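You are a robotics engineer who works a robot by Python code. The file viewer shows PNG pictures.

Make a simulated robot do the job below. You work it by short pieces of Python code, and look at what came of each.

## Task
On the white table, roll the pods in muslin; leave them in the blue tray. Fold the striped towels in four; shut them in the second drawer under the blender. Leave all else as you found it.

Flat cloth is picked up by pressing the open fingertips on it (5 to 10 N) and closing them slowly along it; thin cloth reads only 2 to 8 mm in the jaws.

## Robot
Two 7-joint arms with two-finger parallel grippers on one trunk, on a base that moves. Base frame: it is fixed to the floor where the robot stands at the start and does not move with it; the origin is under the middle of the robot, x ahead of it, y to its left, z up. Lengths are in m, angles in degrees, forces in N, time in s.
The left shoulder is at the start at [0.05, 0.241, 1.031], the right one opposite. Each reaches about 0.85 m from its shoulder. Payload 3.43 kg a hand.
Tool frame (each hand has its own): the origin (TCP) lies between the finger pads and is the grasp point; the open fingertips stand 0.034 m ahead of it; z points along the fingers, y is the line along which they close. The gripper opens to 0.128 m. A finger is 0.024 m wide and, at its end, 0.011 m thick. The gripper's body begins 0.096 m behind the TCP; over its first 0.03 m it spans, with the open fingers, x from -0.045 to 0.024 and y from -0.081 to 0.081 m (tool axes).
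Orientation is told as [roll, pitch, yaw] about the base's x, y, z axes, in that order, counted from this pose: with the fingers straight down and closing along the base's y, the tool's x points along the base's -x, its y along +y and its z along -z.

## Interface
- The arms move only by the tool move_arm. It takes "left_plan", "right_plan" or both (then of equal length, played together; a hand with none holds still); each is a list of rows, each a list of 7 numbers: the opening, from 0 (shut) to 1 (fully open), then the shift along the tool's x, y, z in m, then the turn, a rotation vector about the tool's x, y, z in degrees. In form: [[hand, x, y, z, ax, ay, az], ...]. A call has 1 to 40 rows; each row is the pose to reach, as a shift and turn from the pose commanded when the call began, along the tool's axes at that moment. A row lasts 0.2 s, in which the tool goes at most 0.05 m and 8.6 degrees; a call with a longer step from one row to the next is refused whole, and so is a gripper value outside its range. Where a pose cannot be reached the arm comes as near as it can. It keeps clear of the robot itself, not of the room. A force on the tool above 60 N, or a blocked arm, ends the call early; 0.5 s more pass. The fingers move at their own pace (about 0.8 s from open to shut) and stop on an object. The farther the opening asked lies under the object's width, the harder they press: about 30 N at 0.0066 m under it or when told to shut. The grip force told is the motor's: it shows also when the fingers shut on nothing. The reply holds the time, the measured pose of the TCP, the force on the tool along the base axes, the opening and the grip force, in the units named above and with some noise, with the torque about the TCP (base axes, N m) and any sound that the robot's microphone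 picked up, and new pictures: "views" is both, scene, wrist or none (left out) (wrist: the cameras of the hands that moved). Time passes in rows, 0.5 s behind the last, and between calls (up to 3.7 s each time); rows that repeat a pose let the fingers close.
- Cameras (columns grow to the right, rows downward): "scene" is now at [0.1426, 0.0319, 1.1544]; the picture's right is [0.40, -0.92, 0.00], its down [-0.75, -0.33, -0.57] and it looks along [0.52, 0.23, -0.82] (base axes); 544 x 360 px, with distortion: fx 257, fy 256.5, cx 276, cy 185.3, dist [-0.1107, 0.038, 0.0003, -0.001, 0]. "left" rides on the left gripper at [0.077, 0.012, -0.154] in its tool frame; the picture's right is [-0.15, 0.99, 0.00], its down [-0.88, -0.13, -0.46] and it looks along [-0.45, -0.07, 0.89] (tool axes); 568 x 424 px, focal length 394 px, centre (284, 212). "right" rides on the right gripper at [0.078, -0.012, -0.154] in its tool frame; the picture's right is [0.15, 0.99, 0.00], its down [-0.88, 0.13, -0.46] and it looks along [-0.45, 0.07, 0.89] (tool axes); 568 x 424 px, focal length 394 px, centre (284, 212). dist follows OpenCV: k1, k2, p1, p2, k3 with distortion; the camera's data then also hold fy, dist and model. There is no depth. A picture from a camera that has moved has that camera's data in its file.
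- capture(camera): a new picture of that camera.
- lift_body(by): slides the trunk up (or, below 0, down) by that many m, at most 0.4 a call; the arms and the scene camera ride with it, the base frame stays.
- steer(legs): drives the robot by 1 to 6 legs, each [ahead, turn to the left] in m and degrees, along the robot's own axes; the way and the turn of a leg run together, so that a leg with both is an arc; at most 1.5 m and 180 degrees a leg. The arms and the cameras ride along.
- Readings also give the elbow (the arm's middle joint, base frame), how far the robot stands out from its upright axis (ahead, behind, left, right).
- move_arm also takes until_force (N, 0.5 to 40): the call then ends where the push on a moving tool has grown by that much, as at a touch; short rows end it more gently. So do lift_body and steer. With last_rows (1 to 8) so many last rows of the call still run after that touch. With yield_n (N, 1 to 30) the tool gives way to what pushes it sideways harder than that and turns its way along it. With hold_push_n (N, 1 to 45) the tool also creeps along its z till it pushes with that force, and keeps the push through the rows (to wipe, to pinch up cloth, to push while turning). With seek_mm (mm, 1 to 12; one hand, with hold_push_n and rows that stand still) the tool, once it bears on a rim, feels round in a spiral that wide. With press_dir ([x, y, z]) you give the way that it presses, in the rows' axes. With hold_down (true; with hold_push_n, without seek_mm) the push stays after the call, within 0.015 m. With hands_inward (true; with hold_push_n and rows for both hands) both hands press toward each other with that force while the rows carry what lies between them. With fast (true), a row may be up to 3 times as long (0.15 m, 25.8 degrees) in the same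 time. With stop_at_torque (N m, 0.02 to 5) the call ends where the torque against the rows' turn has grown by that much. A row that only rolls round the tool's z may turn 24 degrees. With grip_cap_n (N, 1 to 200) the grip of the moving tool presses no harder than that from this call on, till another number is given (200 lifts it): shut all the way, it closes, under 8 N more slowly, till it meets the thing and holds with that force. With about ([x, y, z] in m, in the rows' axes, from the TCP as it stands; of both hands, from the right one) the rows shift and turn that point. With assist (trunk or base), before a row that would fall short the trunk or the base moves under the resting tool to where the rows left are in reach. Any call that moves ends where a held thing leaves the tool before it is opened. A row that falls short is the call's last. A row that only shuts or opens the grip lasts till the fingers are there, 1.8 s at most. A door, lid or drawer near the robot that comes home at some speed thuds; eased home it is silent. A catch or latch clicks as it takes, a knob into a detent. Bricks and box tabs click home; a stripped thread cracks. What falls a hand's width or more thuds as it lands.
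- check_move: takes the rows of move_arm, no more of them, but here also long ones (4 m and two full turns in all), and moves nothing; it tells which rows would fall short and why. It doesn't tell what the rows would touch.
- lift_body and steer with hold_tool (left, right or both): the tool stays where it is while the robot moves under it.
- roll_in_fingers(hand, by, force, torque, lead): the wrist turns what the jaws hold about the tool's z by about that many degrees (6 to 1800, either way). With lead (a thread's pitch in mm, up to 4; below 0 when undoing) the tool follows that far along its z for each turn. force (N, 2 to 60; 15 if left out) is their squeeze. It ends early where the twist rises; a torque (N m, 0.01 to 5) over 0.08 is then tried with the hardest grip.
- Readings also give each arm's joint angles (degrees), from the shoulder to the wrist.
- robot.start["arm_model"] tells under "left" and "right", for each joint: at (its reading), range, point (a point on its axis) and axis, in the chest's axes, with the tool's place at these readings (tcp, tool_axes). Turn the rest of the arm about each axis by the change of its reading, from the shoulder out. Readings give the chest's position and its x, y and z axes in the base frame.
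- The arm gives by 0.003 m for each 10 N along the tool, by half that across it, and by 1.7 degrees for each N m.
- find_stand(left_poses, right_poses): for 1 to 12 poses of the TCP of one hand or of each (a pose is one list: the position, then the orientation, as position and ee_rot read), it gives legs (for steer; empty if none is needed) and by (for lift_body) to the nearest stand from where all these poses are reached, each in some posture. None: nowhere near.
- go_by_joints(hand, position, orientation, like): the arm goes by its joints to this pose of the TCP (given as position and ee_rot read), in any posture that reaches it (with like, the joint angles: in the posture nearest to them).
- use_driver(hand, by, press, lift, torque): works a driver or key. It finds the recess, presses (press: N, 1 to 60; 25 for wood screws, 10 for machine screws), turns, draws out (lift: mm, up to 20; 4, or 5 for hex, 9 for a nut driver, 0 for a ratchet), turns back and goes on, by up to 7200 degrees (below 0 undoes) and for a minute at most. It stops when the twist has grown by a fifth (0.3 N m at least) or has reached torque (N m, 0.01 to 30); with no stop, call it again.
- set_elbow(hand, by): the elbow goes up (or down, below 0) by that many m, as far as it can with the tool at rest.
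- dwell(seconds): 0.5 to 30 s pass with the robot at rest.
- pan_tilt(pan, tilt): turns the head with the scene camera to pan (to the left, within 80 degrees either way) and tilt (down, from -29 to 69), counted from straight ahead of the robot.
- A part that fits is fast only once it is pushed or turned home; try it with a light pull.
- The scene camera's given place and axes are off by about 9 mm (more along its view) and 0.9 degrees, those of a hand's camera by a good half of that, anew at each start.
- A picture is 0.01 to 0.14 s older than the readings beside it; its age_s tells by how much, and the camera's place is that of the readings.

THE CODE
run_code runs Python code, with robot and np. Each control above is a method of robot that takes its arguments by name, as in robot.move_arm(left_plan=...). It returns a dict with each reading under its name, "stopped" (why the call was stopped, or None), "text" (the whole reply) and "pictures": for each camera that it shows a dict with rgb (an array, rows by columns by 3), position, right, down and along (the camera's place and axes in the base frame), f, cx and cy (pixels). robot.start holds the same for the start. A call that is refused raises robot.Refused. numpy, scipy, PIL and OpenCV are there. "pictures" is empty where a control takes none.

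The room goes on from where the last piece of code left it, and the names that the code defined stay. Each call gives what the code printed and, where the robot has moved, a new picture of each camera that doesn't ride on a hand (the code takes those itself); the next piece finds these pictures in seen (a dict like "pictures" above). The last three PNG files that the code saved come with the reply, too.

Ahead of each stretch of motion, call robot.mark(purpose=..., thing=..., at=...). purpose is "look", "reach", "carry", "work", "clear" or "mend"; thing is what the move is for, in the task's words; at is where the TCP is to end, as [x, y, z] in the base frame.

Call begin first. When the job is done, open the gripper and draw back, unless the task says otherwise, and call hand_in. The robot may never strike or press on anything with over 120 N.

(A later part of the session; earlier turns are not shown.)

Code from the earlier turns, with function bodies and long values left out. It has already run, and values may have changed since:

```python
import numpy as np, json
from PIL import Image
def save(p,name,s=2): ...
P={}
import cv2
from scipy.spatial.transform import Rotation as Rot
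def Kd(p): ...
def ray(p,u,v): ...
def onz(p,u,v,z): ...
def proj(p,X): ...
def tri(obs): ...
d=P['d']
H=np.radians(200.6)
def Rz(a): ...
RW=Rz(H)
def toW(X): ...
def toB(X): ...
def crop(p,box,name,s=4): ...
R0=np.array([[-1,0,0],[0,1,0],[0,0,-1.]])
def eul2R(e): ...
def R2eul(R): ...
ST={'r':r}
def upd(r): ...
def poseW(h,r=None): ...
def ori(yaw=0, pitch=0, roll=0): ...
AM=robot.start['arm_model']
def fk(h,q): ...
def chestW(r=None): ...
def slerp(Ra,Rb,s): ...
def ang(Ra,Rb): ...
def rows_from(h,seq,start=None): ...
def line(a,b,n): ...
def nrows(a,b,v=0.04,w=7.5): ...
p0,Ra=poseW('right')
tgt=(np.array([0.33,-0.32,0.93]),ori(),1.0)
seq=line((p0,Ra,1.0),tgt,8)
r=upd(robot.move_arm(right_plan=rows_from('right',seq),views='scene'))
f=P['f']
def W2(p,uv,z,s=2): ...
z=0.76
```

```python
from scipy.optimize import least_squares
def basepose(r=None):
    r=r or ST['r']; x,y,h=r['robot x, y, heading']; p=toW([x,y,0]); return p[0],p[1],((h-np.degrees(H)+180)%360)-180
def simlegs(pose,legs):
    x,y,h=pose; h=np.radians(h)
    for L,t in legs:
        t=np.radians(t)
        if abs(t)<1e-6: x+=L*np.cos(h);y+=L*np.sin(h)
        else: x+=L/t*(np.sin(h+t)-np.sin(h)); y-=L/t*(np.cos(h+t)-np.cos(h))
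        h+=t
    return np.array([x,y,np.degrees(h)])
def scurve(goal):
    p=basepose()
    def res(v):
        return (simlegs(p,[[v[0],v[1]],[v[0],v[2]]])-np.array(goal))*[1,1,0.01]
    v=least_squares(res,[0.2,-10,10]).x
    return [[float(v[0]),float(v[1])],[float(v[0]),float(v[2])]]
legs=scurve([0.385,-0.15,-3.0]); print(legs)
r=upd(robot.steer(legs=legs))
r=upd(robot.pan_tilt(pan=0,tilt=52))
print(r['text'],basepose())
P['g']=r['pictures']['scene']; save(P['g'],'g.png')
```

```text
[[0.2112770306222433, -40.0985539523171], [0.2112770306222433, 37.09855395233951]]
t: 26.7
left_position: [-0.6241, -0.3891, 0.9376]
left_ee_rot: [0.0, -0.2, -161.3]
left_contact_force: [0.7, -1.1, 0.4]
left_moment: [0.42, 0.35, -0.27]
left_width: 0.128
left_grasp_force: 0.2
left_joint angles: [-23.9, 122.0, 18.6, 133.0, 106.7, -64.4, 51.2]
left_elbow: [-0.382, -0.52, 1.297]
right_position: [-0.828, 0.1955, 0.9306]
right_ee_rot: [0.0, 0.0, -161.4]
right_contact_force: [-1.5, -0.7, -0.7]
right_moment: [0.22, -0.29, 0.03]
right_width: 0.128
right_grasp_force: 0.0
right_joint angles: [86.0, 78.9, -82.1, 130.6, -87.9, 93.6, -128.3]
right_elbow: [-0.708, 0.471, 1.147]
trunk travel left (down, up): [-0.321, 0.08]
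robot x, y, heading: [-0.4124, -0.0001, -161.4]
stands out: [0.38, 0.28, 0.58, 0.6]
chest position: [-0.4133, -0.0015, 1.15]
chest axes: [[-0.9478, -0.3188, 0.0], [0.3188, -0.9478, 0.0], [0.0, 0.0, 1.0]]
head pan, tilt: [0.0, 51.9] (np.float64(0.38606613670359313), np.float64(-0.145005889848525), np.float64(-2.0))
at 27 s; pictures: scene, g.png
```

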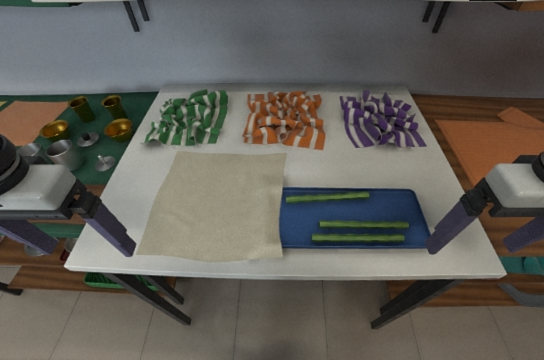

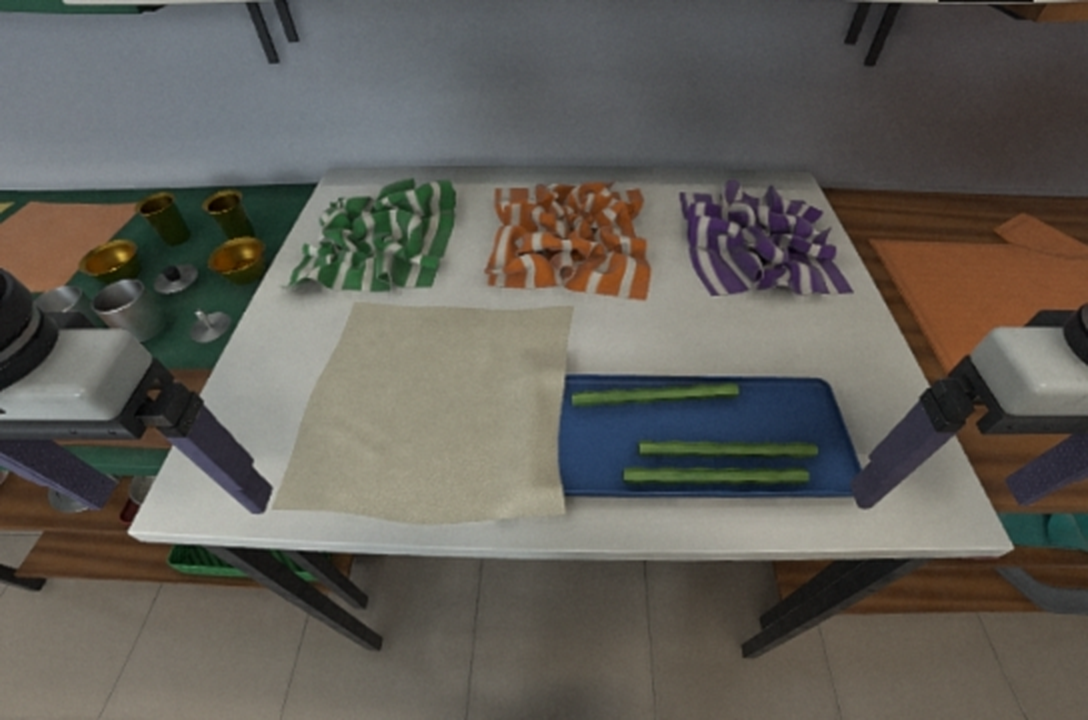

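```python
H=np.radians(198.6); RW=Rz(H); OW=np.array([-0.4124,-0.0001,0])
def toW(X): return ((np.array(X,float)-OW)@RW)
def toB(X): return (np.array(X,float)@RW.T+OW)
def cap(cam,n=1):
    ims=[]
    for i in range(n):
        q=robot.capture(camera=cam); p=q['pictures'][cam]; ims.append(p['rgb'].astype(float))
    p=dict(p); p['rgb']=np.mean(ims,0); return p
t0=r['t']
P['gl']=cap('left'); P['gr']=cap('right')
save(P['gl'],'gl.png');save(P['gr'],'gr.png')
print({k:v for k,v in P['gl'].items() if k!='rgb'})
g=P['g']
pairs=[((367,442),(129,533)),((967,459),(1012,546)),((458,265),(326,170)),((812,270),(812,173)),((468,430),(272,508)),((652,337),(573,307)),((499,331),(354,302)),((702,333),(646,299)),((842,332),(853,292))]
for a_,b_ in pairs:
    X,res=tri([(f,a_[0]/2,a_[1]/2),(g,b_[0]/2,b_[1]/2)]); print(toW(X),np.round(res,4))
for a_,b_ in [((397,127),(0,0))][:0]: pass
q=robot.capture(camera='scene'); print(q.keys(), q['text'])
```

```text
{'position': array([-0.547 , -0.376 ,  1.0905]), 'right': array([ 0.1789, -0.9839, -0.0008]), 'down': array([-0.8742, -0.1593,  0.4587]), 'along': array([-0.4515, -0.0813, -0.8886]), 'f': 394.4, 'cx': 284.0, 'cy': 212.0, 'age_s': 0.035}
[0.3254 0.4318 0.7884] [0.0021 0.0021]
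[ 0.3133 -0.4699  0.7841] [0.0011 0.0011]
[1.0394 0.4305 0.7656] [0.0053 0.0053]
[ 1.0573 -0.5166  0.7586] [0.0065 0.0065]
[0.3546 0.2847 0.7923] [0.0029 0.0029]
[ 0.6529 -0.0297  0.7812] [0.0028 0.0028]
[0.6597 0.2736 0.7854] [0.0025 0.0025]
[ 0.6655 -0.1311  0.785 ] [0.0031 0.0031]
[ 0.6943 -0.4409  0.778 ] [0.0008 0.0008]
dict_keys(['stopped', 'text', 'taken', 'pictures']) taken
at 27 s; pictures: gl.png, gr.png
```

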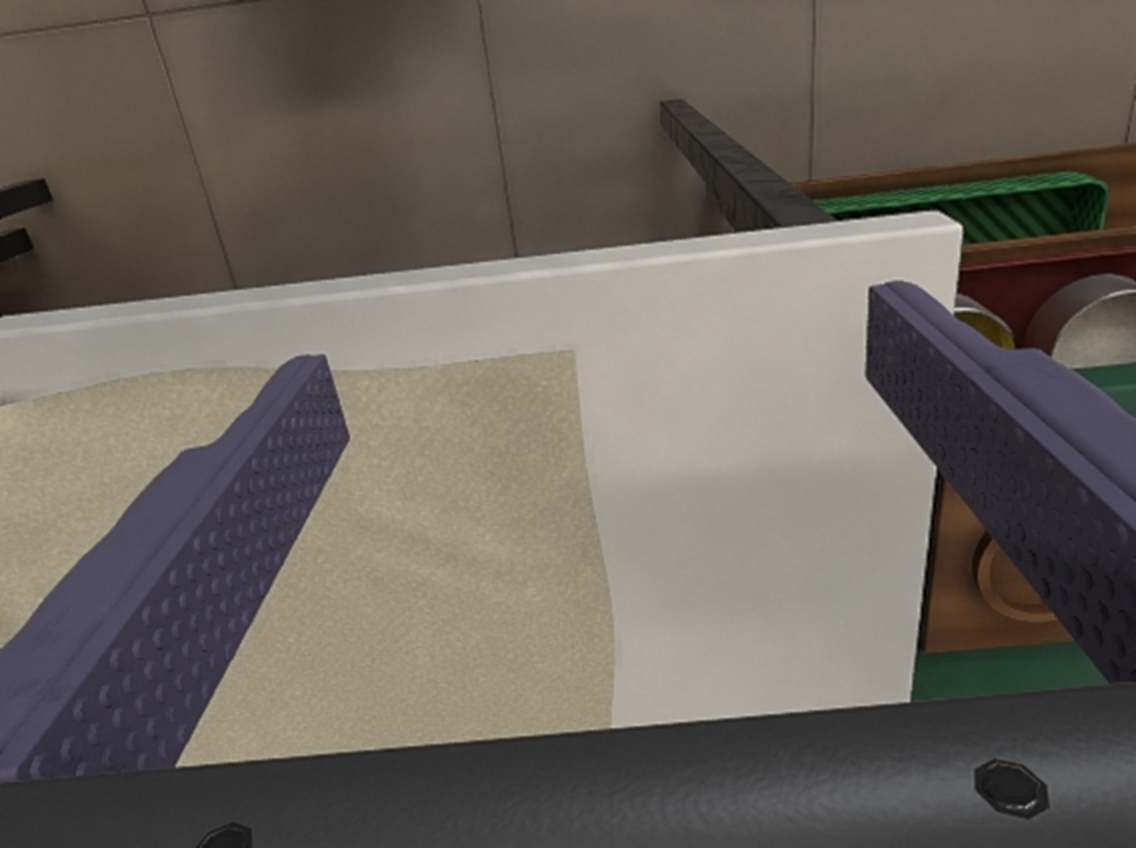

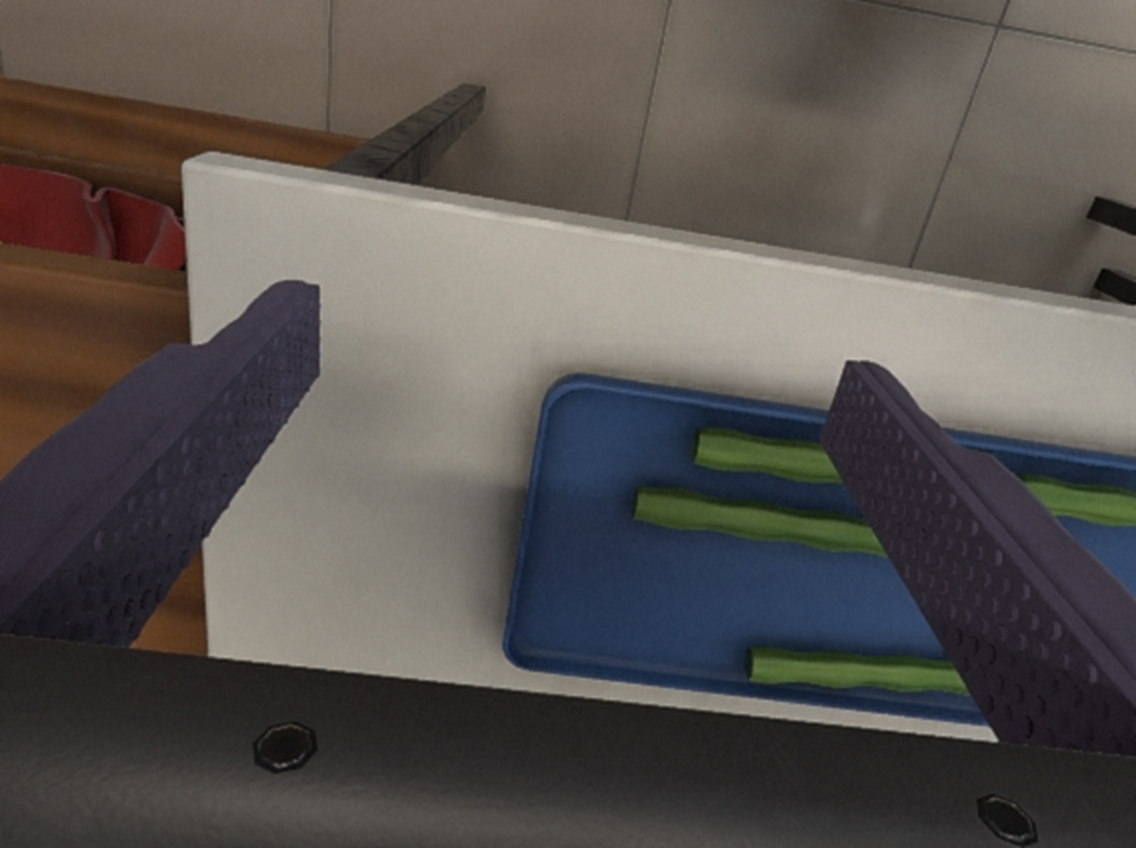

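```python
P['g']=g=cap('scene',6)
from PIL import ImageDraw
def crop(p,box,name,s=4,grid=10,pts=None):
    im=Image.fromarray(np.clip(p['rgb'],0,255).astype(np.uint8)).crop(box)
    im=im.resize((im.width*s,im.height*s),Image.BICUBIC)
    dr=ImageDraw.Draw(im)
    if grid:
        for u in range((box[0]//grid+1)*grid,box[2],grid):
            x=(u-box[0]+0.5)*s; dr.line([(x,0),(x,6)],fill=(255,255,0)); 
            if u%(2*grid)==0: dr.text((x+2,6),str(u),fill=(255,255,0))
        for v in range((box[1]//grid+1)*grid,box[3],grid):
            y=(v-box[1]+0.5)*s; dr.line([(0,y),(6,y)],fill=(255,255,0)); 
            if v%(2*grid)==0: dr.text((8,y-5),str(v),fill=(255,255,0))
    if pts is not None:
        for u,v in pts:
            x=(u-box[0]+0.5)*s;y=(v-box[1]+0.5)*s
            dr.line([(x-5,y),(x+5,y)],fill=(255,0,0));dr.line([(x,y-5),(x,y+5)],fill=(255,0,0))
    im.save(name)
def tips(h,r=None,w=None):
    r=r or ST['r']; p,R=poseW(h,r); w=r[h+'_width'] if w is None else w
    return np.array([toB(p+R@np.array([sx*0.012,sy*w/2,0.034])) for sy in(-1,1) for sx in (-1,1)])
crop(g,(40,180,300,290),'g1.png',5,pts=proj(g,tips('left')))
crop(g,(270,170,530,290),'g2.png',5,pts=proj(g,tips('right')))
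print(proj(P['gl'],tips('left'))*2+0.5,proj(P['gr'],tips('right'))*2+0.5)
print(proj(g,tips('left')),proj(g,tips('right')))
crop(g,(130,75,440,165),'g3.png',5)
```

```text
[[336.4193 434.5973]
 [310.1735 352.1641]
 [818.373  370.6994]
 [818.0536 280.9539]] [[316.3495 372.4241]
 [316.659  283.1959]
 [796.4517 436.7961]
 [822.4748 354.7976]]
[[132.3914 238.4076]
 [127.6471 252.0435]
 [ 61.0366 236.9252]
 [ 53.8526 250.1797]] [[495.4262 235.0863]
 [502.6089 247.8846]
 [426.77   236.5782]
 [431.6281 249.7436]]
at 27 s; pictures: g1.png, g2.png, g3.png
```

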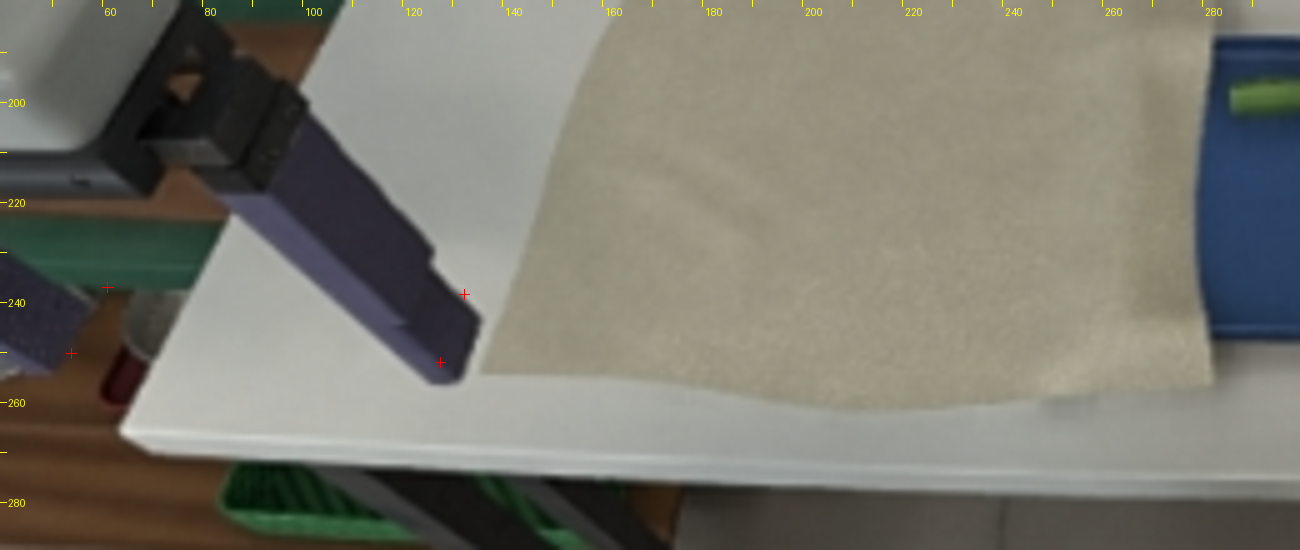

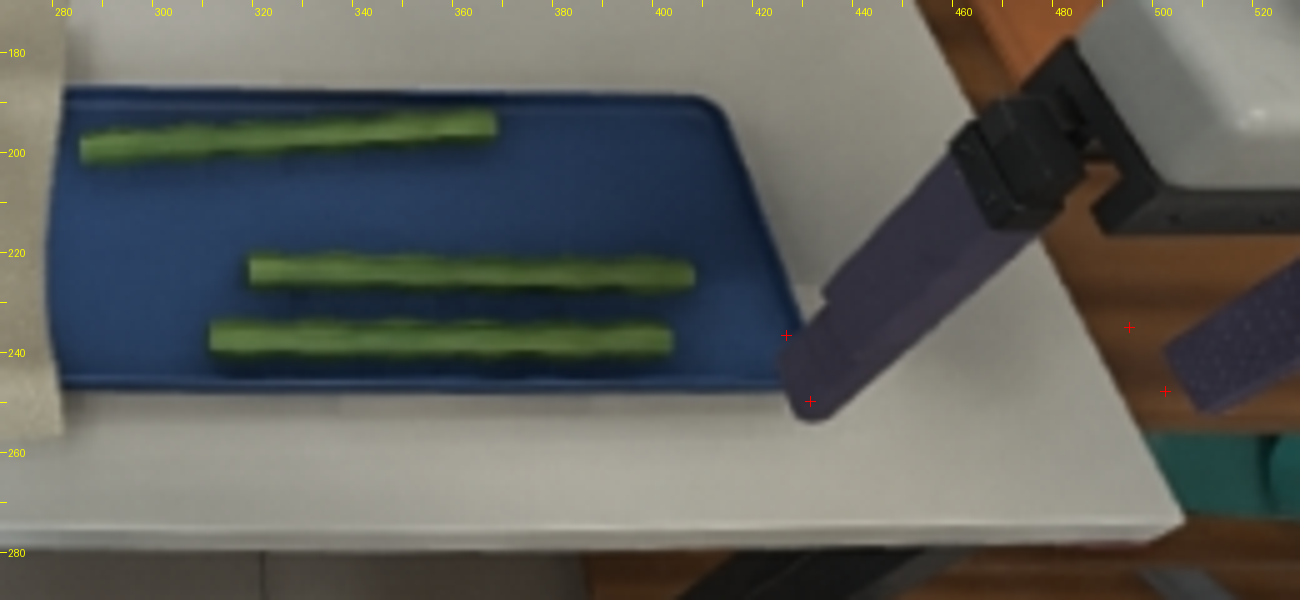

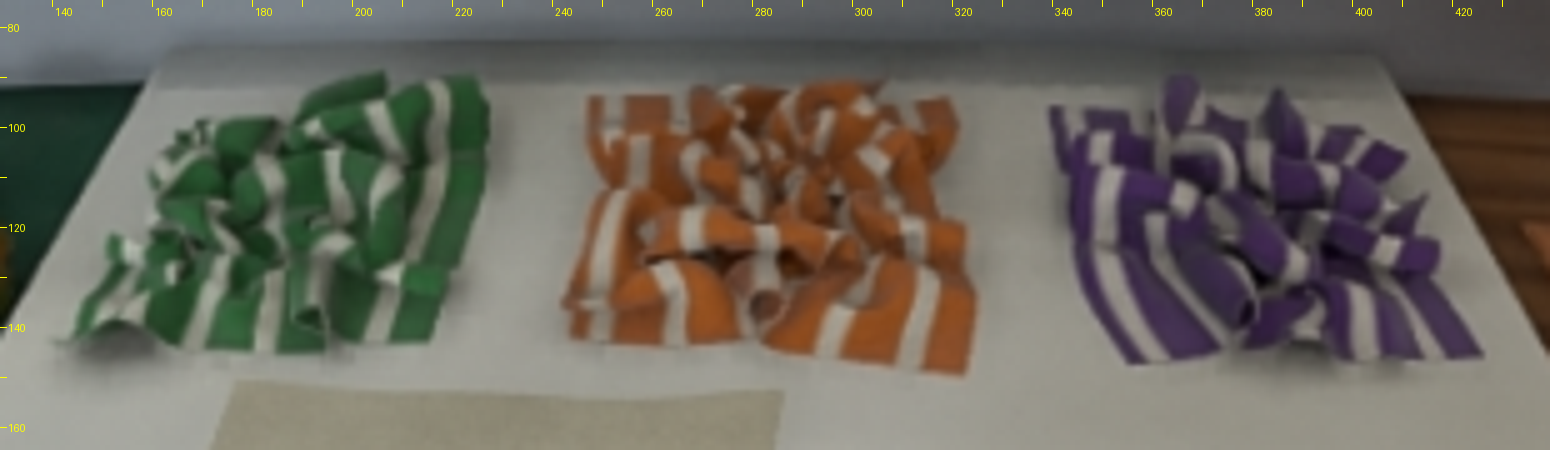

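```python
CAL={'scene':np.zeros(6),'left':np.zeros(6),'right':np.zeros(6)}
def camname(p): 
    return p.get('cam','scene')
P['gl']['cam']='left';P['gr']['cam']='right'
def corr(p,cal=None):
    c=(cal or CAL)[camname(p)]
    Rc=np.stack([p['right'],p['down'],p['along']],1).astype(float)
    U,_,Vt=np.linalg.svd(Rc); Rc=U@Vt
    q=dict(p); q['position']=np.array(p['position'])+Rc@c[:3]
    Rn=Rc@Rot.from_rotvec(c[3:]).as_matrix()
    q['right'],q['down'],q['along']=Rn[:,0],Rn[:,1],Rn[:,2]
    return q
def h2(u,v): return (u/2-0.5,v/2-0.5)
gl,gr=P['gl'],P['gr']
FE={ 'tl':[(g,63.5,265.5),(gl,*h2(962,227)),(f,*h2(367,442))],
     'tr':[(g,506.5,273),(gr,*h2(183,163)),(f,*h2(967,459))],
     'ml':[(g,135.5,254),(gl,*h2(574,350)),(f,*h2(467,430))],
     'pa':[(g,404,237.5),(gr,*h2(697,447)),(f,210+1012/5-.5,115+468/5-.5)],
     'pb':[(g,408.3,224.5),(gr,*h2(636,505)),(f,210+1020/5-.5,115+437/5-.5)],
     'pc':[(g,368.7,194),(gr,*h2(750,665)),(f,210+878/5-.5,115+364/5-.5)],
     'mfr':[(g,286,152.5),(f,210+581/5-.5,115+267/5-.5)],
     'mfl':[(g,176.5,150.5),(f,210+199/5-.5,115+253/5-.5)],
     'or':[(g,322.6,149.3),(f,210+702/5-.5,115+261/5-.5)],
     'pr':[(g,426,145.5),(f,210+1058/5-.5,115+254/5-.5)],
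}
onT=['tl','tr','ml','mfr','mfl','or','pr']
rg=ST['r']
def tipB(h,r,sx,sy,extra=0,wadd=0):
    p,R=poseW(h,r); return toB(p+R@np.array([sx*0.0115,sy*(r[h+'_width']/2+wadd+extra),0.034]))
TO=[(gl,'left',rg,-1,-1,0,h2(349,437)),(gl,'left',rg,1,-1,0,h2(326,356)),(gl,'left',rg,-1,1,0,h2(866,375)),(gl,'left',rg,1,1,0,h2(869,288)),
    (gr,'right',rg,-1,-1,0,h2(319,373)),(gr,'right',rg,1,-1,0,h2(319,286)),(gr,'right',rg,-1,1,0,h2(822,440)),(gr,'right',rg,1,1,0,h2(847,361)),
    (g,'right',rg,-1,-1,0,(502.5,239.5)),(g,'right',rg,1,-1,0,(510,251.8)),(g,'left',rg,-1,1,0,(58,240.5)),(g,'left',rg,1,1,0,(50.5,254)),
    (g,'right',rg,-1,1,0.009,(425.5,240.5)),(g,'left',rg,-1,-1,0.009,(135.5,243.5))]
ZT_meas=None
def BA():
    names=list(FE)
    x0=np.r_[np.zeros(18),0,0.78,np.zeros(3),np.concatenate([tri(FE[n])[0] for n in names])]
    def res(x):
        cal={'scene':x[:6],'left':x[6:12],'right':x[12:18]}
        o=[x[:6]/[.006,.006,.012,.011,.011,.011],x[6:12]/[.004,.004,.007,.007,.007,.007],x[12:18]/[.004,.004,.007,.007,.007,.007],[x[18]/0.003],x[20:23]/[.002,.002,.002]]
        if ZT_meas: o.append([(x[19]-ZT_meas)/0.0005])
        for i,n in enumerate(names):
            X=x[23+3*i:26+3*i]
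            for p,u,v in FE[n]:
                Xp=X
                if p is f: Xp=X+np.array([x[20],x[21],0])+x[22]*np.cross([0,0,1],X)
                o.append((proj(corr(p,cal),Xp)[0]-[u,v])/0.6)
            if n in onT: o.append([(X[2]-x[19])/0.0015])
        for p,h,r_,sx,sy,ex,uv in TO:
            o.append((proj(corr(p,cal),tipB(h,r_,sx,sy,ex,x[18]))[0]-uv)/(1.0 if camname(p)=='scene' else 1.5))
        return np.concatenate(o)
    s=least_squares(res,x0,x_scale=0.01); x=s.x
    CAL.update({'scene':x[:6],'left':x[6:12],'right':x[12:18]})
    print('cost',s.cost,len(s.fun),'max',np.abs(s.fun).max()); print(CAL,'wadd',x[18],'zt',x[19],x[20:23])
    for i,n in enumerate(names): print(n,toW(x[23+3*i:26+3*i]))
    return x
x=BA()
```

```text
cost 11.72428305948804 109 max 1.5632079549817495
{'scene': array([ 0.0002, -0.0022,  0.0085,  0.0063, -0.0042,  0.0003]), 'left': array([-0.0063, -0.0018,  0.01  , -0.0006, -0.0049, -0.0094]), 'right': array([-0.0038, -0.0019,  0.0068, -0.0036,  0.002 ,  0.0001])} wadd 0.0007882474940969476 zt 0.7895423556493738 [-0.0011  0.0001 -0.0001]
tl [0.3367 0.4372 0.789 ]
tr [ 0.3206 -0.4594  0.7894]
ml [0.3651 0.2899 0.7904]
pa [ 0.3969 -0.2603  0.8049]
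pb [ 0.4273 -0.2789  0.8048]
pc [ 0.5074 -0.2099  0.8034]
mfr [ 0.6574 -0.0233  0.7895]
mfl [0.6679 0.2778 0.7895]
or [ 0.6706 -0.1227  0.7894]
pr [ 0.6917 -0.4252  0.7897]
at 27 s; pictures: none, as the robot has not moved
```

```python
ZT=0.7895
def wp(p,u,v,z=None): return toW(onz(corr(p),u,v,ZT if z is None else z))
def pw(p,X): return proj(corr(p),toB(X))
def top(p,name,xr=(0.30,1.02),yr=(-0.48,0.46),z=None,res=0.0008,pts=None,gain=1.0,lines=None):
    z=ZT if z is None else z
    xs=np.arange(xr[1],xr[0],-res); ys=np.arange(yr[1],yr[0],-res)
    YY,XX=np.meshgrid(ys,xs)
    Pw=np.stack([XX.ravel(),YY.ravel(),np.full(XX.size,z)],1)
    q=corr(p); Xc=toB(Pw)-q['position']
    c=np.stack([Xc@q['right'],Xc@q['down'],Xc@q['along']],1)
    K,d=Kd(q); xn=c[:,0]/c[:,2];yn=c[:,1]/c[:,2];r2=xn*xn+yn*yn
    k=1+d[0]*r2+d[1]*r2*r2+d[4]*r2**3
    xd=xn*k+2*d[2]*xn*yn+d[3]*(r2+2*xn*xn); yd=yn*k+d[2]*(r2+2*yn*yn)+2*d[3]*xn*yn
    u=K[0,0]*xd+K[0,2];v=K[1,1]*yd+K[1,2]; u[c[:,2]<0.01]=-10
    im=cv2.remap(p['rgb'].astype(np.float32),u.reshape(XX.shape).astype(np.float32),v.reshape(XX.shape).astype(np.float32),cv2.INTER_CUBIC)
    arr=np.clip(im*gain,0,255).astype(np.uint8)
    if name is None: return arr,xs,ys
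    I=Image.fromarray(arr); dr=ImageDraw.Draw(I)
    st=0.05
    for xg in np.arange(np.ceil(xr[0]/st)*st,xr[1],st):
        dr.text((2,(xr[1]-xg)/res-5),'%.2f'%xg,fill=(255,255,0))
        for yg in np.arange(np.ceil(yr[0]/st)*st,yr[1],st):
            a,b=(yr[1]-yg)/res,(xr[1]-xg)/res
            dr.line([(a-2,b),(a+2,b)],fill=(0,255,255));dr.line([(a,b-2),(a,b+2)],fill=(0,255,255))
    for yg in np.arange(np.ceil(yr[0]/st)*st,yr[1],st): dr.text(((yr[1]-yg)/res-12,2),'%.2f'%yg,fill=(255,255,0))
    if pts is not None:
        for X in pts:
            a,b=(yr[1]-X[1])/res,(xr[1]-X[0])/res; dr.ellipse([a-3,b-3,a+3,b+3],outline=(255,0,0))
    I.save(name)
top(g,'t.png',gain=1.2)
pods={'A':[(311.3,237),(404,237.5)],'B':[(319,223.5),(408.3,224.5)],'C':[(285.5,199),(368.7,194)]}
PD={k:np.array([wp(g,*uv,z=0.804) for uv in v]) for k,v in pods.items()}
for k,v in PD.items(): print(k,v,np.linalg.norm(v[0]-v[1]))
crop(gr,(240,170,568,370),'gr1.png',4)
```

```text
A [[ 0.4004 -0.068   0.804 ]
 [ 0.3966 -0.2603  0.804 ]] 0.19235985296361716
B [[ 0.4317 -0.0867  0.804 ]
 [ 0.427  -0.2791  0.804 ]] 0.19252195098944722
C [[ 0.4948 -0.0177  0.804 ]
 [ 0.5085 -0.2097  0.804 ]] 0.1924694424001193
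at 27 s; pictures: t.png, gr1.png
```

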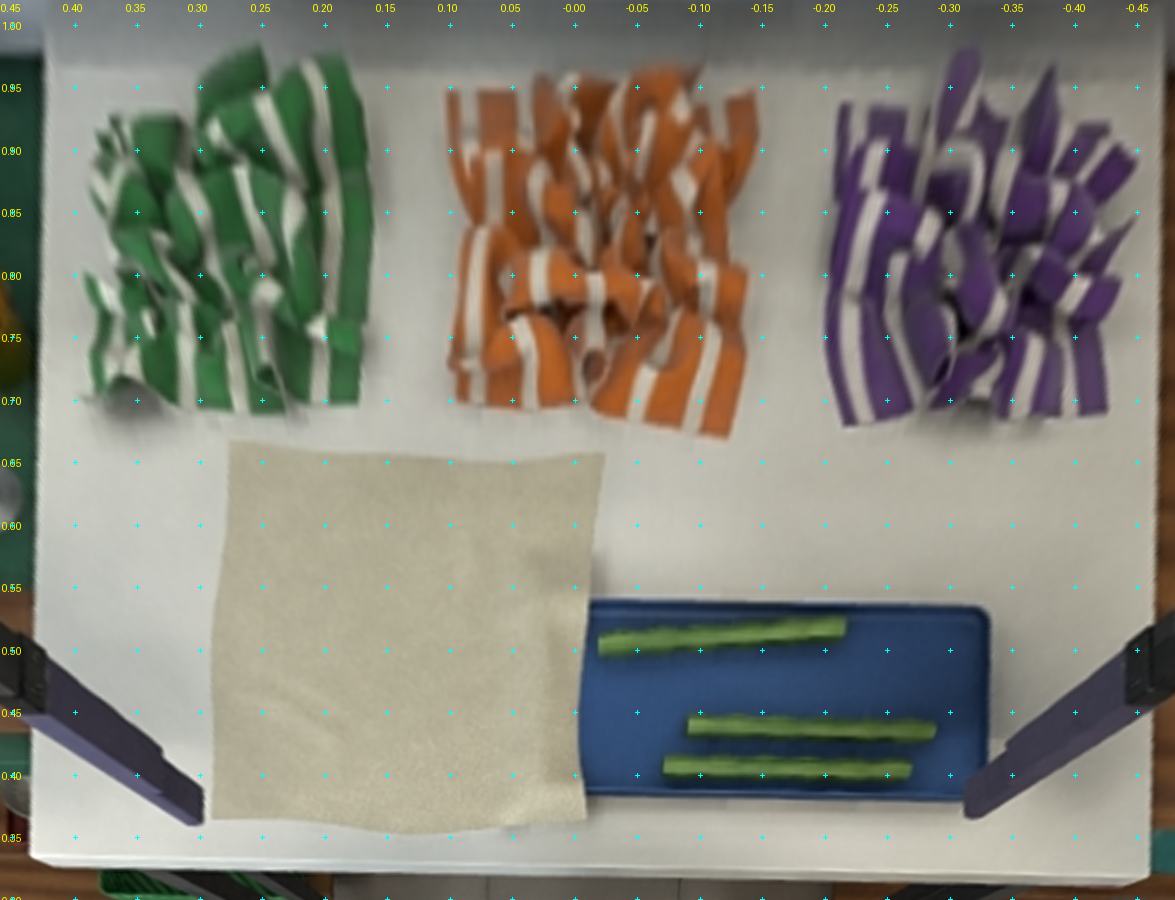

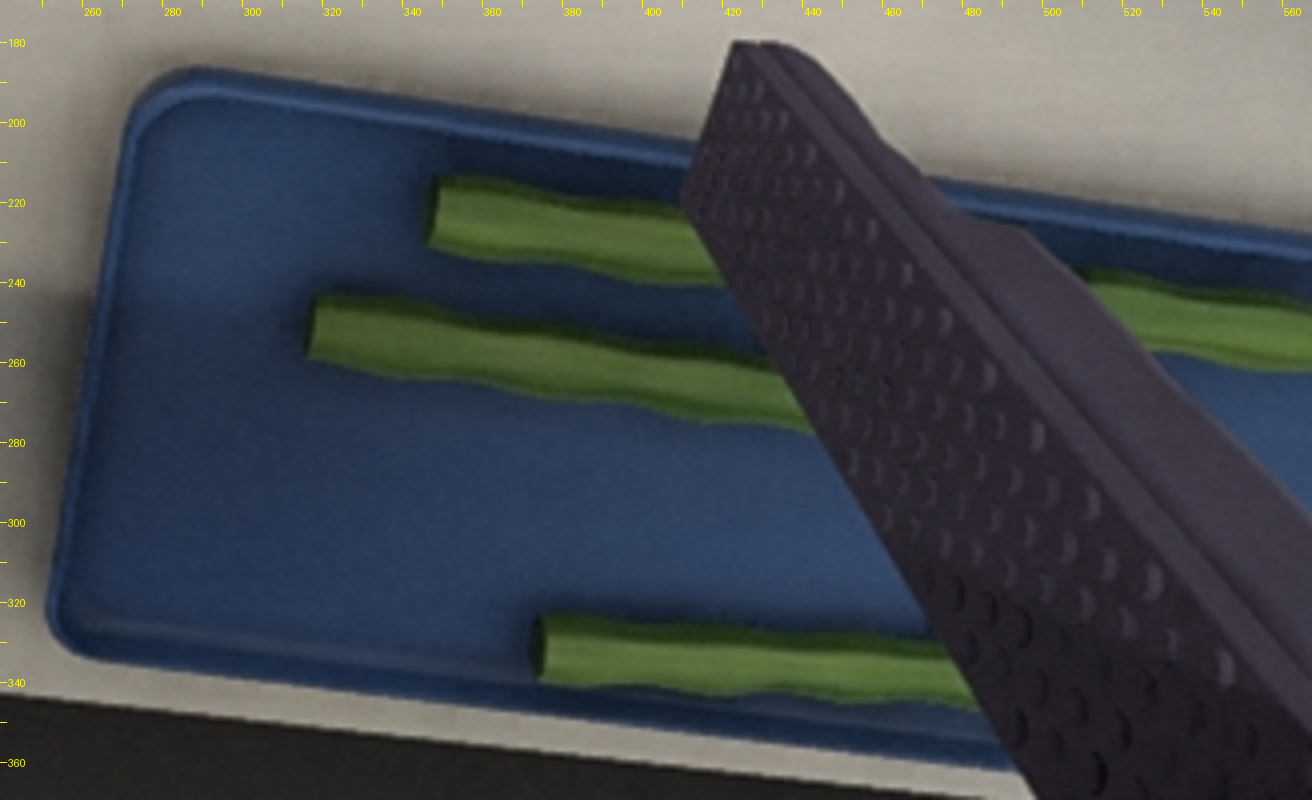

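```python
import time, os, shutil
print(os.cpu_count(), shutil.which('gcc'), shutil.which('cc'))
# tray rim height: compare the rim as seen by scene and right cameras at several heights
for z in (0.800,0.805,0.810):
    a_=[wp(g,u,v,z)[:2].round(4) for u,v in [(330,247.3),(380,247.3),(330,187.8),(380,188.3),(420,208)]]
    b_=[wp(gr,u,v,z)[:2].round(4) for u,v in [(350,193),(410,201),(350,344),(450,357),(262,250)]]
    print(z,a_,'\n     ',b_)
top(gr,'t1.png',xr=(0.34,0.56),yr=(-0.36,0.0),z=0.804,res=0.0004,gain=1.3)
top(g,'t2.png',xr=(0.34,0.56),yr=(-0.36,0.0),z=0.804,res=0.0004,gain=1.3)
```

```text
2 None None
0.8 [array([ 0.3793, -0.1042]), array([ 0.3777, -0.2059]), array([ 0.5297, -0.1228]), array([ 0.5282, -0.2427]), array([ 0.4715, -0.3228])] 
      [array([ 0.3735, -0.2632]), array([ 0.3733, -0.2154]), array([ 0.5286, -0.2277]), array([ 0.5312, -0.1271]), array([ 0.4352, -0.3241])]
0.805 [array([ 0.377 , -0.1031]), array([ 0.3755, -0.2038]), array([ 0.5258, -0.1215]), array([ 0.5243, -0.2402]), array([ 0.4682, -0.3194])] 
      [array([ 0.3714, -0.2645]), array([ 0.3712, -0.2175]), array([ 0.5237, -0.2296]), array([ 0.5262, -0.1308]), array([ 0.432 , -0.3242])]
0.81 [array([ 0.3747, -0.102 ]), array([ 0.3732, -0.2016]), array([ 0.5219, -0.1202]), array([ 0.5204, -0.2376]), array([ 0.4649, -0.316 ])] 
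      [array([ 0.3693, -0.2657]), array([ 0.3691, -0.2196]), array([ 0.5188, -0.2315]), array([ 0.5213, -0.1345]), array([ 0.4288, -0.3244])]
at 27 s; pictures: t1.png, t2.png
```

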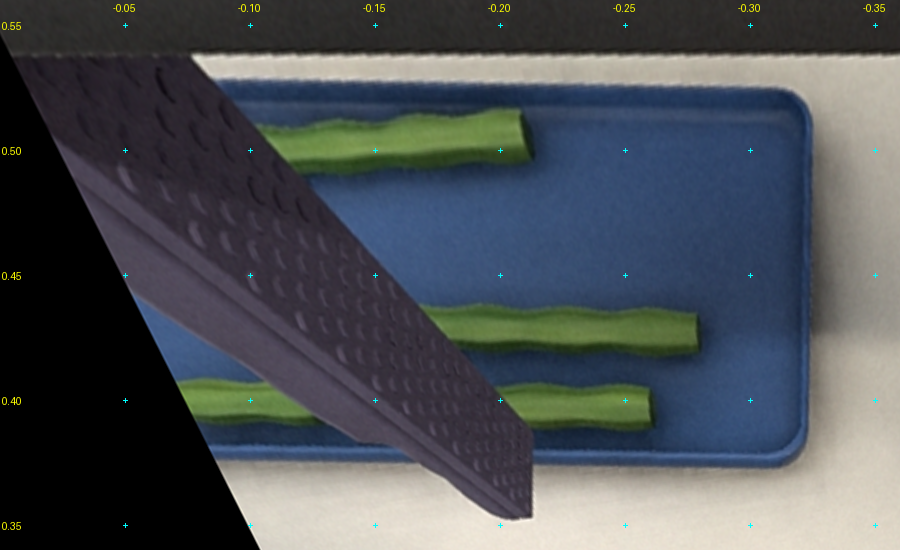

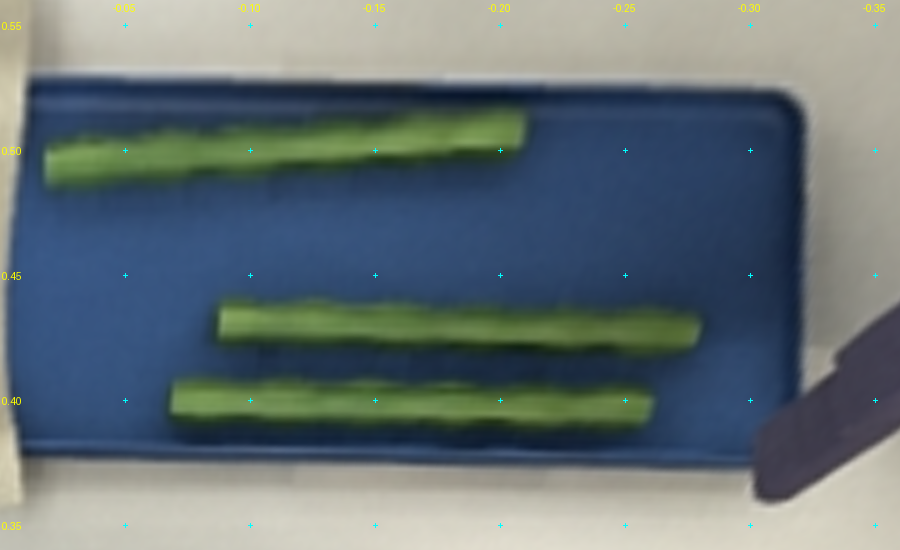

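```python
s=P['s0']
for z in (1.07,1.09,1.11): print(z,[onz(s,u/2,v/2,z).round(3) for u,v in [(0,410),(300,570),(580,718)]])
for z in (0.1,0.2,0.3,0.6,0.9): print(z,[onz(s,u/2,v/2,z).round(3) for u,v in [(475,632),(540,668),(170,497)]])
crop(s,(150,270,400,360),'s1.png',5)
# own IK for planning
LIM={h:np.array(AM[h]['range']) for h in AM}
def ik(h,p,R,base=(0,0,0),cz=1.15,q0=None,wq=0.002):
    Rc=Rz(np.radians(base[2])); c=np.array([base[0],base[1],cz])
    pl=Rc.T@(np.array(p)-c); Rl=Rc.T@R
    q0=np.array(q0 if q0 is not None else ST['r'][h+'_joint angles'],float)
    q0=np.clip(q0,LIM[h][:,0]+1.1,LIM[h][:,1]-1.1)
    def res(q):
        t,Rt,_=fk(h,q); return np.r_[(t-pl)*100,Rot.from_matrix(Rl.T@Rt).as_rotvec()*20,(q-q0)*wq]
    s=least_squares(res,q0,bounds=(LIM[h][:,0]+1,LIM[h][:,1]-1))
    t,Rt,pts=fk(h,s.x)
    return s.x,np.linalg.norm(t-pl),ang(Rt,Rl),c+pts@Rc.T
for base in [(0,0,0),(0.085,0.03,18)]:
    print(base)
    for h,p,R in [('right',[0.3985,-0.164,0.83],ori(90)),('right',[0.3985,-0.164,0.83],ori(-90)),('right',[0.57,0.19,0.83],ori(90)),('right',[0.57,0.19,0.83],ori(-90)),
       ('right',[0.65,0.05,0.82],ori(0,-20)),('left',[0.66,0.32,0.82],ori(0,-20)),('left',[0.52,0.32,0.82],ori(-90)),('left',[0.52,0.32,0.82],ori(90))]:
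        q,e1,e2,pts=ik(h,p,R,base); print(h,p,q.round(),round(e1,3),round(e2,1),pts[3].round(2))
```

```text
1.07 [array([0.142, 0.155, 1.07 ]), array([0.144, 0.077, 1.07 ]), array([0.143, 0.028, 1.07 ])]
1.09 [array([0.142, 0.126, 1.09 ]), array([0.143, 0.066, 1.09 ]), array([0.143, 0.029, 1.09 ])]
1.11 [array([0.142, 0.097, 1.11 ]), array([0.143, 0.056, 1.11 ]), array([0.143, 0.03 , 1.11 ])]
0.1 [array([0.205, 0.218, 0.1  ]), array([0.199, 0.08 , 0.1  ]), array([0.154, 0.971, 0.1  ])]
0.2 [array([0.199, 0.2  , 0.2  ]), array([0.194, 0.076, 0.2  ]), array([0.153, 0.882, 0.2  ])]
0.3 [array([0.194, 0.182, 0.3  ]), array([0.188, 0.071, 0.3  ]), array([0.152, 0.793, 0.3  ])]
0.6 [array([0.176, 0.13 , 0.6  ]), array([0.172, 0.057, 0.6  ]), array([0.149, 0.526, 0.6  ])]
0.9 [array([0.158, 0.077, 0.9  ]), array([0.156, 0.044, 0.9  ]), array([0.145, 0.259, 0.9  ])]
(0, 0, 0)
right [0.3985, -0.164, 0.83] [ 121.   21. -146.  123.  -98.   41. -171.] 0.015 9.9 [ 0.31 -0.34  1.29]
right [0.3985, -0.164, 0.83] [  71.   43.  -83.  114. -105.   90.  -20.] 0.0 0.0 [ 0.28 -0.44  1.07]
right [0.57, 0.19, 0.83] [  96.  -21. -124.   59.  -90.   51. -171.] 0.048 27.6 [ 0.33 -0.12  1.17]
right [0.57, 0.19, 0.83] [ 80. -22. -90.  32. -99.  72. -36.] 0.037 11.9 [ 0.33 -0.11  1.1 ]
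right [0.65, 0.05, 0.82] [  79.  -17.  -95.   24. -107.   65. -134.] 0.0 0.0 [ 0.34 -0.13  1.1 ]
left [0.66, 0.32, 0.82] [-65. 146.  26.  81. 113. -25.  32.] 0.045 6.7 [0.29 0.41 1.24]
left [0.52, 0.32, 0.82] [-65. 146.  28.  84. 124. -49. -65.] 0.003 0.8 [0.3  0.41 1.24]
left [0.52, 0.32, 0.82] [-65. 146.  28.  84. 124. -49. 115.] 0.003 0.8 [0.3  0.41 1.24]
(0.085, 0.03, 18)
right [0.3985, -0.164, 0.83] [ 117.   62. -146.  143. -107.   65. -171.] 0.017 5.2 [ 0.43 -0.4   1.21]
right [0.3985, -0.164, 0.83] [  72.   80.  -95.  143. -107.   80.   -8.] 0.01 3.1 [ 0.37 -0.45  1.13]
right [0.57, 0.19, 0.83] [  94.    6. -112.   81.  -90.   68. -171.] 0.015 9.5 [ 0.51 -0.1   1.16]
right [0.57, 0.19, 0.83] [  77.    6.  -85.   68. -104.   88.  -10.] 0.0 0.0 [ 0.5  -0.1   1.08]
right [0.65, 0.05, 0.82] [  75.   32.  -90.   94. -123.   81.  -96.] 0.0 0.0 [ 0.5  -0.24  1.08]
left [0.66, 0.32, 0.82] [-65. 146.  40.  99.  89. -24.  46.] 0.103 14.2 [0.24 0.51 1.25]
left [0.52, 0.32, 0.82] [-65. 146.  42. 104. 104. -43. -51.] 0.048 11.3 [0.24 0.51 1.25]
left [0.52, 0.32, 0.82] [-65. 146.  42. 104. 104. -43. 129.] 0.048 11.3 [0.24 0.51 1.25]
at 27 s; pictures: s1.png
```

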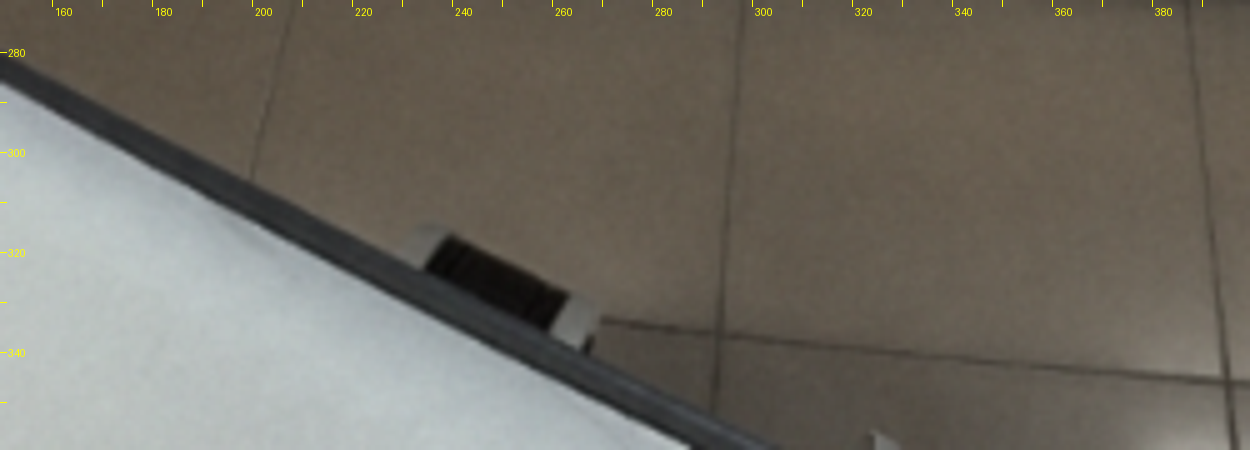

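```python
def tilt(yaw,th,ax='y'):
    # th>0: gripper body leans toward -X (fingers point toward +X)
    return Rot.from_euler('y',-th,degrees=True).as_matrix()@ori(yaw)
# seeds
for sd in ([80,50,85,110,90,90,20],[80,50,85,110,-90,-90,20],[80,50,85,110,90,-90,20],[80,50,85,110,-90,90,20],[80,50,-85,110,-90,90,20],[80,50,-85,110,90,90,20]):
    q,e1,e2,pts=ik('left',[0.42,0.25,0.88],ori(-90),q0=sd); print('L',sd,q.round(),round(e1,3),pts[3].round(2))
for sd in ([80,50,-85,110,90,-90,-20],):
    q,e1,e2,pts=ik('right',[0.42,-0.25,0.88],ori(90),q0=sd); print('R',sd,q.round(),round(e1,3),pts[3].round(2))
```

```text
L [80, 50, 85, 110, 90, 90, 20] [126. -22. 146. 107.  63.  56.  33.] 0.027 [0.3  0.14 1.31]
L [80, 50, 85, 110, -90, -90, 20] [128. -22. 146. 125. -85. -51. 171.] 0.04 [0.29 0.14 1.32]
L [80, 50, 85, 110, 90, -90, 20] [  46.   45.  -40.  113.   66. -114.  -40.] 0.0 [0.23 0.45 1.  ]
L [80, 50, 85, 110, -90, 90, 20] [  46.   44.  -40.  113. -114.  114.  140.] 0.0 [0.23 0.45 1.  ]
L [80, 50, -85, 110, -90, 90, 20] [ 78.  56. -82. 113. -97.  91. 146.] 0.0 [0.24 0.49 1.11]
L [80, 50, -85, 110, 90, 90, 20] [ 18. -22.  10. 121. 147. 114.  63.] 0.043 [0.16 0.13 0.88]
R [80, 50, -85, 110, 90, -90, -20] [ 81.  56. -86. 113.  84. -89. -34.] 0.0 [ 0.24 -0.49  1.12]
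at 27 s; pictures: none, as the robot has not moved
```

```python
QF=[80,50,-85,110,88,-90,-30]
def margin(h,q): return np.min(np.r_[q-LIM[h][:,0],LIM[h][:,1]-q])
def ikm(h,p,R,base,cz,q0=QF):
    q,e1,e2,pts=ik(h,p,R,base,cz,q0); return q,e1,e2,pts
def tcp_from_tip(tip,R): return np.array(tip)-R[:,2]*0.034
yc=0.18
poses=[('right',[0.3985,-0.164,0.795],ori(90)),('right',[0.50,-0.11,0.795],ori(90)),('right',[0.58,yc,0.795],ori(90)),('left',[0.52,0.27,0.79],ori(-90)),
 ('right',[0.645,yc-0.09,0.79],ori(90)),('left',[0.645,yc+0.09,0.79],ori(-90))]
for X in(0.55,0.40):
  for th in(-25,50):
    poses+=[('right',[X,yc-0.065,0.80],tilt(90,th)),('left',[X,yc+0.065,0.80],tilt(-90,th))]
for base,cz in [((0.06,0.02,18),1.15),((0.09,0.03,18),1.15),((0.12,0.04,18),1.15),((0.09,0.03,18),1.2),((0.08,0.17,0),1.15),((0.10,0.10,10),1.15),((0.10,0.10,10),1.2)]:
    out=[]
    for h,p,R in poses:
        q,e1,e2,pts=ikm(h,tcp_from_tip(p,R),R,base,cz)
        out.append('%s%d%s'%(h[0],margin(h,q),'!%d'%(e1*1000) if e1>0.002 or e2>1 else ''))
    print(base,cz,' '.join(out))
```

```text
(0.06, 0.02, 18) 1.15 r1 r23 r26 l30 r31 l5!3 r16 l5!12 r10 l28 r25 l12 r1 l2
(0.09, 0.03, 18) 1.15 r1!11 r17 r29 l30 r30 l23 r18 l8 r5 l22 r27 l14 r1 l1!9
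(0.12, 0.04, 18) 1.15 r1!23 r10 r28 l29 r29 l30 r20 l9 r1 l17 r29 l15 r1!4 l1!19
(0.09, 0.03, 18) 1.2 r1 r21 r29 l35 r35 l20 r22 l5!4 r10 l29 r30 l18 r1 l7
(0.08, 0.17, 0) 1.15 r14 r32 r28 l28 r31 l31 r12 l12 r19 l20 r21 l21 r1 l1
(0.1, 0.1, 10) 1.15 r1!2 r19 r28 l29 r30 l31 r16 l11 r7 l17 r25 l17 r1 l1!7
(0.1, 0.1, 10) 1.2 r4 r23 r31 l34 r35 l32 r20 l15 r12 l24 r28 l21 r1 l7
at 27 s; pictures: none, as the robot has not moved
```

```python
for z in (1.14,1.15,1.16,1.17,1.18):
    print(z,[wp(f,*h2(*uv),z)[:2].round(3) for uv in [(397,127),(940,141),(447,103),(845,109)]])
print([wp(g,*uv)[:2].round(3) for uv in [(163,84),(405,86)]])
# brackets
for a_,b_ in [((443,187),(274,63)),((459,175),(294,41)),((838,196),(870,66)),((823,182),(849,44))]:
    X,res=tri([(corr(f),*h2(*a_)),(corr(g),*h2(*b_))]); print('br',toW(X),np.round(res,4))
for a_,b_ in [((397,127),(440,14))]:
    X,res=tri([(corr(f),*h2(*a_)),(corr(d),*h2(*b_))])
X,res=tri([(corr(f),*h2(940,146)),(corr(d),*h2(953,203))]); print('shelf corner',toW(X),res)
crop(f,(180,35,500,110),'f1.png',4); crop(g,(0,0,544,50),'g1.png',3)
```

```text
1.14 [array([0.89 , 0.495]), array([ 0.855, -0.594]), array([1.293, 0.478]), array([ 1.329, -0.615])]
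1.15 [array([0.822, 0.473]), array([ 0.789, -0.548]), array([1.2  , 0.457]), array([ 1.234, -0.569])]
1.16 [array([0.754, 0.451]), array([ 0.723, -0.503]), array([1.107, 0.436]), array([ 1.139, -0.522])]
1.17 [array([0.686, 0.429]), array([ 0.657, -0.458]), array([1.014, 0.415]), array([ 1.044, -0.476])]
1.18 [array([0.618, 0.407]), array([ 0.591, -0.413]), array([0.921, 0.394]), array([ 0.949, -0.43 ])]
[array([1.026, 0.424]), array([ 1.014, -0.471])]
br [1.0174 0.445  0.9824] [0.0011 0.0011]
br [1.03   0.4065 1.0081] [0.0003 0.0003]
br [ 1.0037 -0.4928  0.9835] [0.001 0.001]
br [ 0.9995 -0.4446  1.0151] [0.002 0.002]
shelf corner [ 0.6811 -0.4779  1.1582] [np.float64(0.00036616518151117637), np.float64(0.000366165181511333)]
at 27 s; pictures: f1.png, g1.png
```

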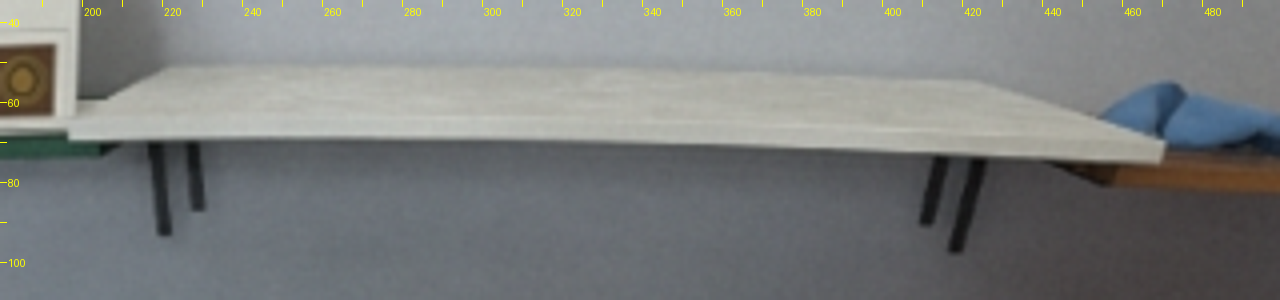

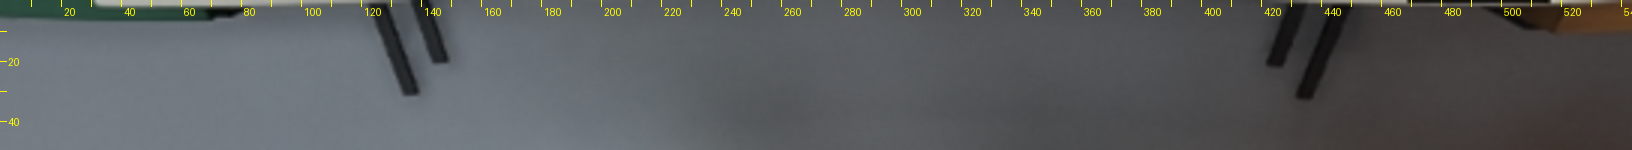

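```python
def show(r):
    for h in('left','right'):
        p,R=poseW(h,r); 
        print(h,'tcp',p.round(4),'tip',(p+R[:,2]*0.034).round(4),'eul',R2eul(R).round(1),'w',r[h+'_width'],'g',r[h+'_grasp_force'],'F',(np.array(r[h+'_contact_force'])@RW).round(1),'q',np.round(r[h+'_joint angles']).astype(int).tolist())
    print('t',r['t'],'base',np.round(basepose(r),3),'cz',r['chest position'][2],'stopped',r['stopped'])
    ex=[l for l in r['text'].split('\n') if not any(l.startswith(k) for k in('t:','left_','right_','trunk travel','robot x','stands out','chest ','head pan'))]
    if ex: print(ex)
robot.mark(purpose="reach", thing="pods and muslin", at=list(toB([0.43,-0.18,0.90])))
t1=time.time()
r=upd(robot.lift_body(by=0.05))
r=upd(robot.steer(legs=[[0,12],[0.09,6]]))
r=upd(robot.pan_tilt(pan=-6,tilt=62))
show(r); print(time.time()-t1)
P['h']=cap('scene',3); save(P['h'],'h.png')
```

```text
left tcp [0.3012 0.4103 0.9876] tip [0.3013 0.4103 0.9536] eul [ 0.  -0.2 18.3] w 0.128 g 0.0 F [-0.1  1.2  0.4] q [-24, 122, 19, 133, 107, -64, 51]
right tcp [ 0.5    -0.176   0.9805] tip [ 0.5    -0.176   0.9465] eul [ 0.   0.  18.2] w 0.128 g 0.0 F [ 0.5 -0.9  0.2] q [86, 79, -82, 131, -88, 94, -128]
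t 31.2 base [ 0.085  0.025 18.3  ] cz 1.2005 stopped None
4.094830751419067
at 31 s; pictures: scene, h.png
```

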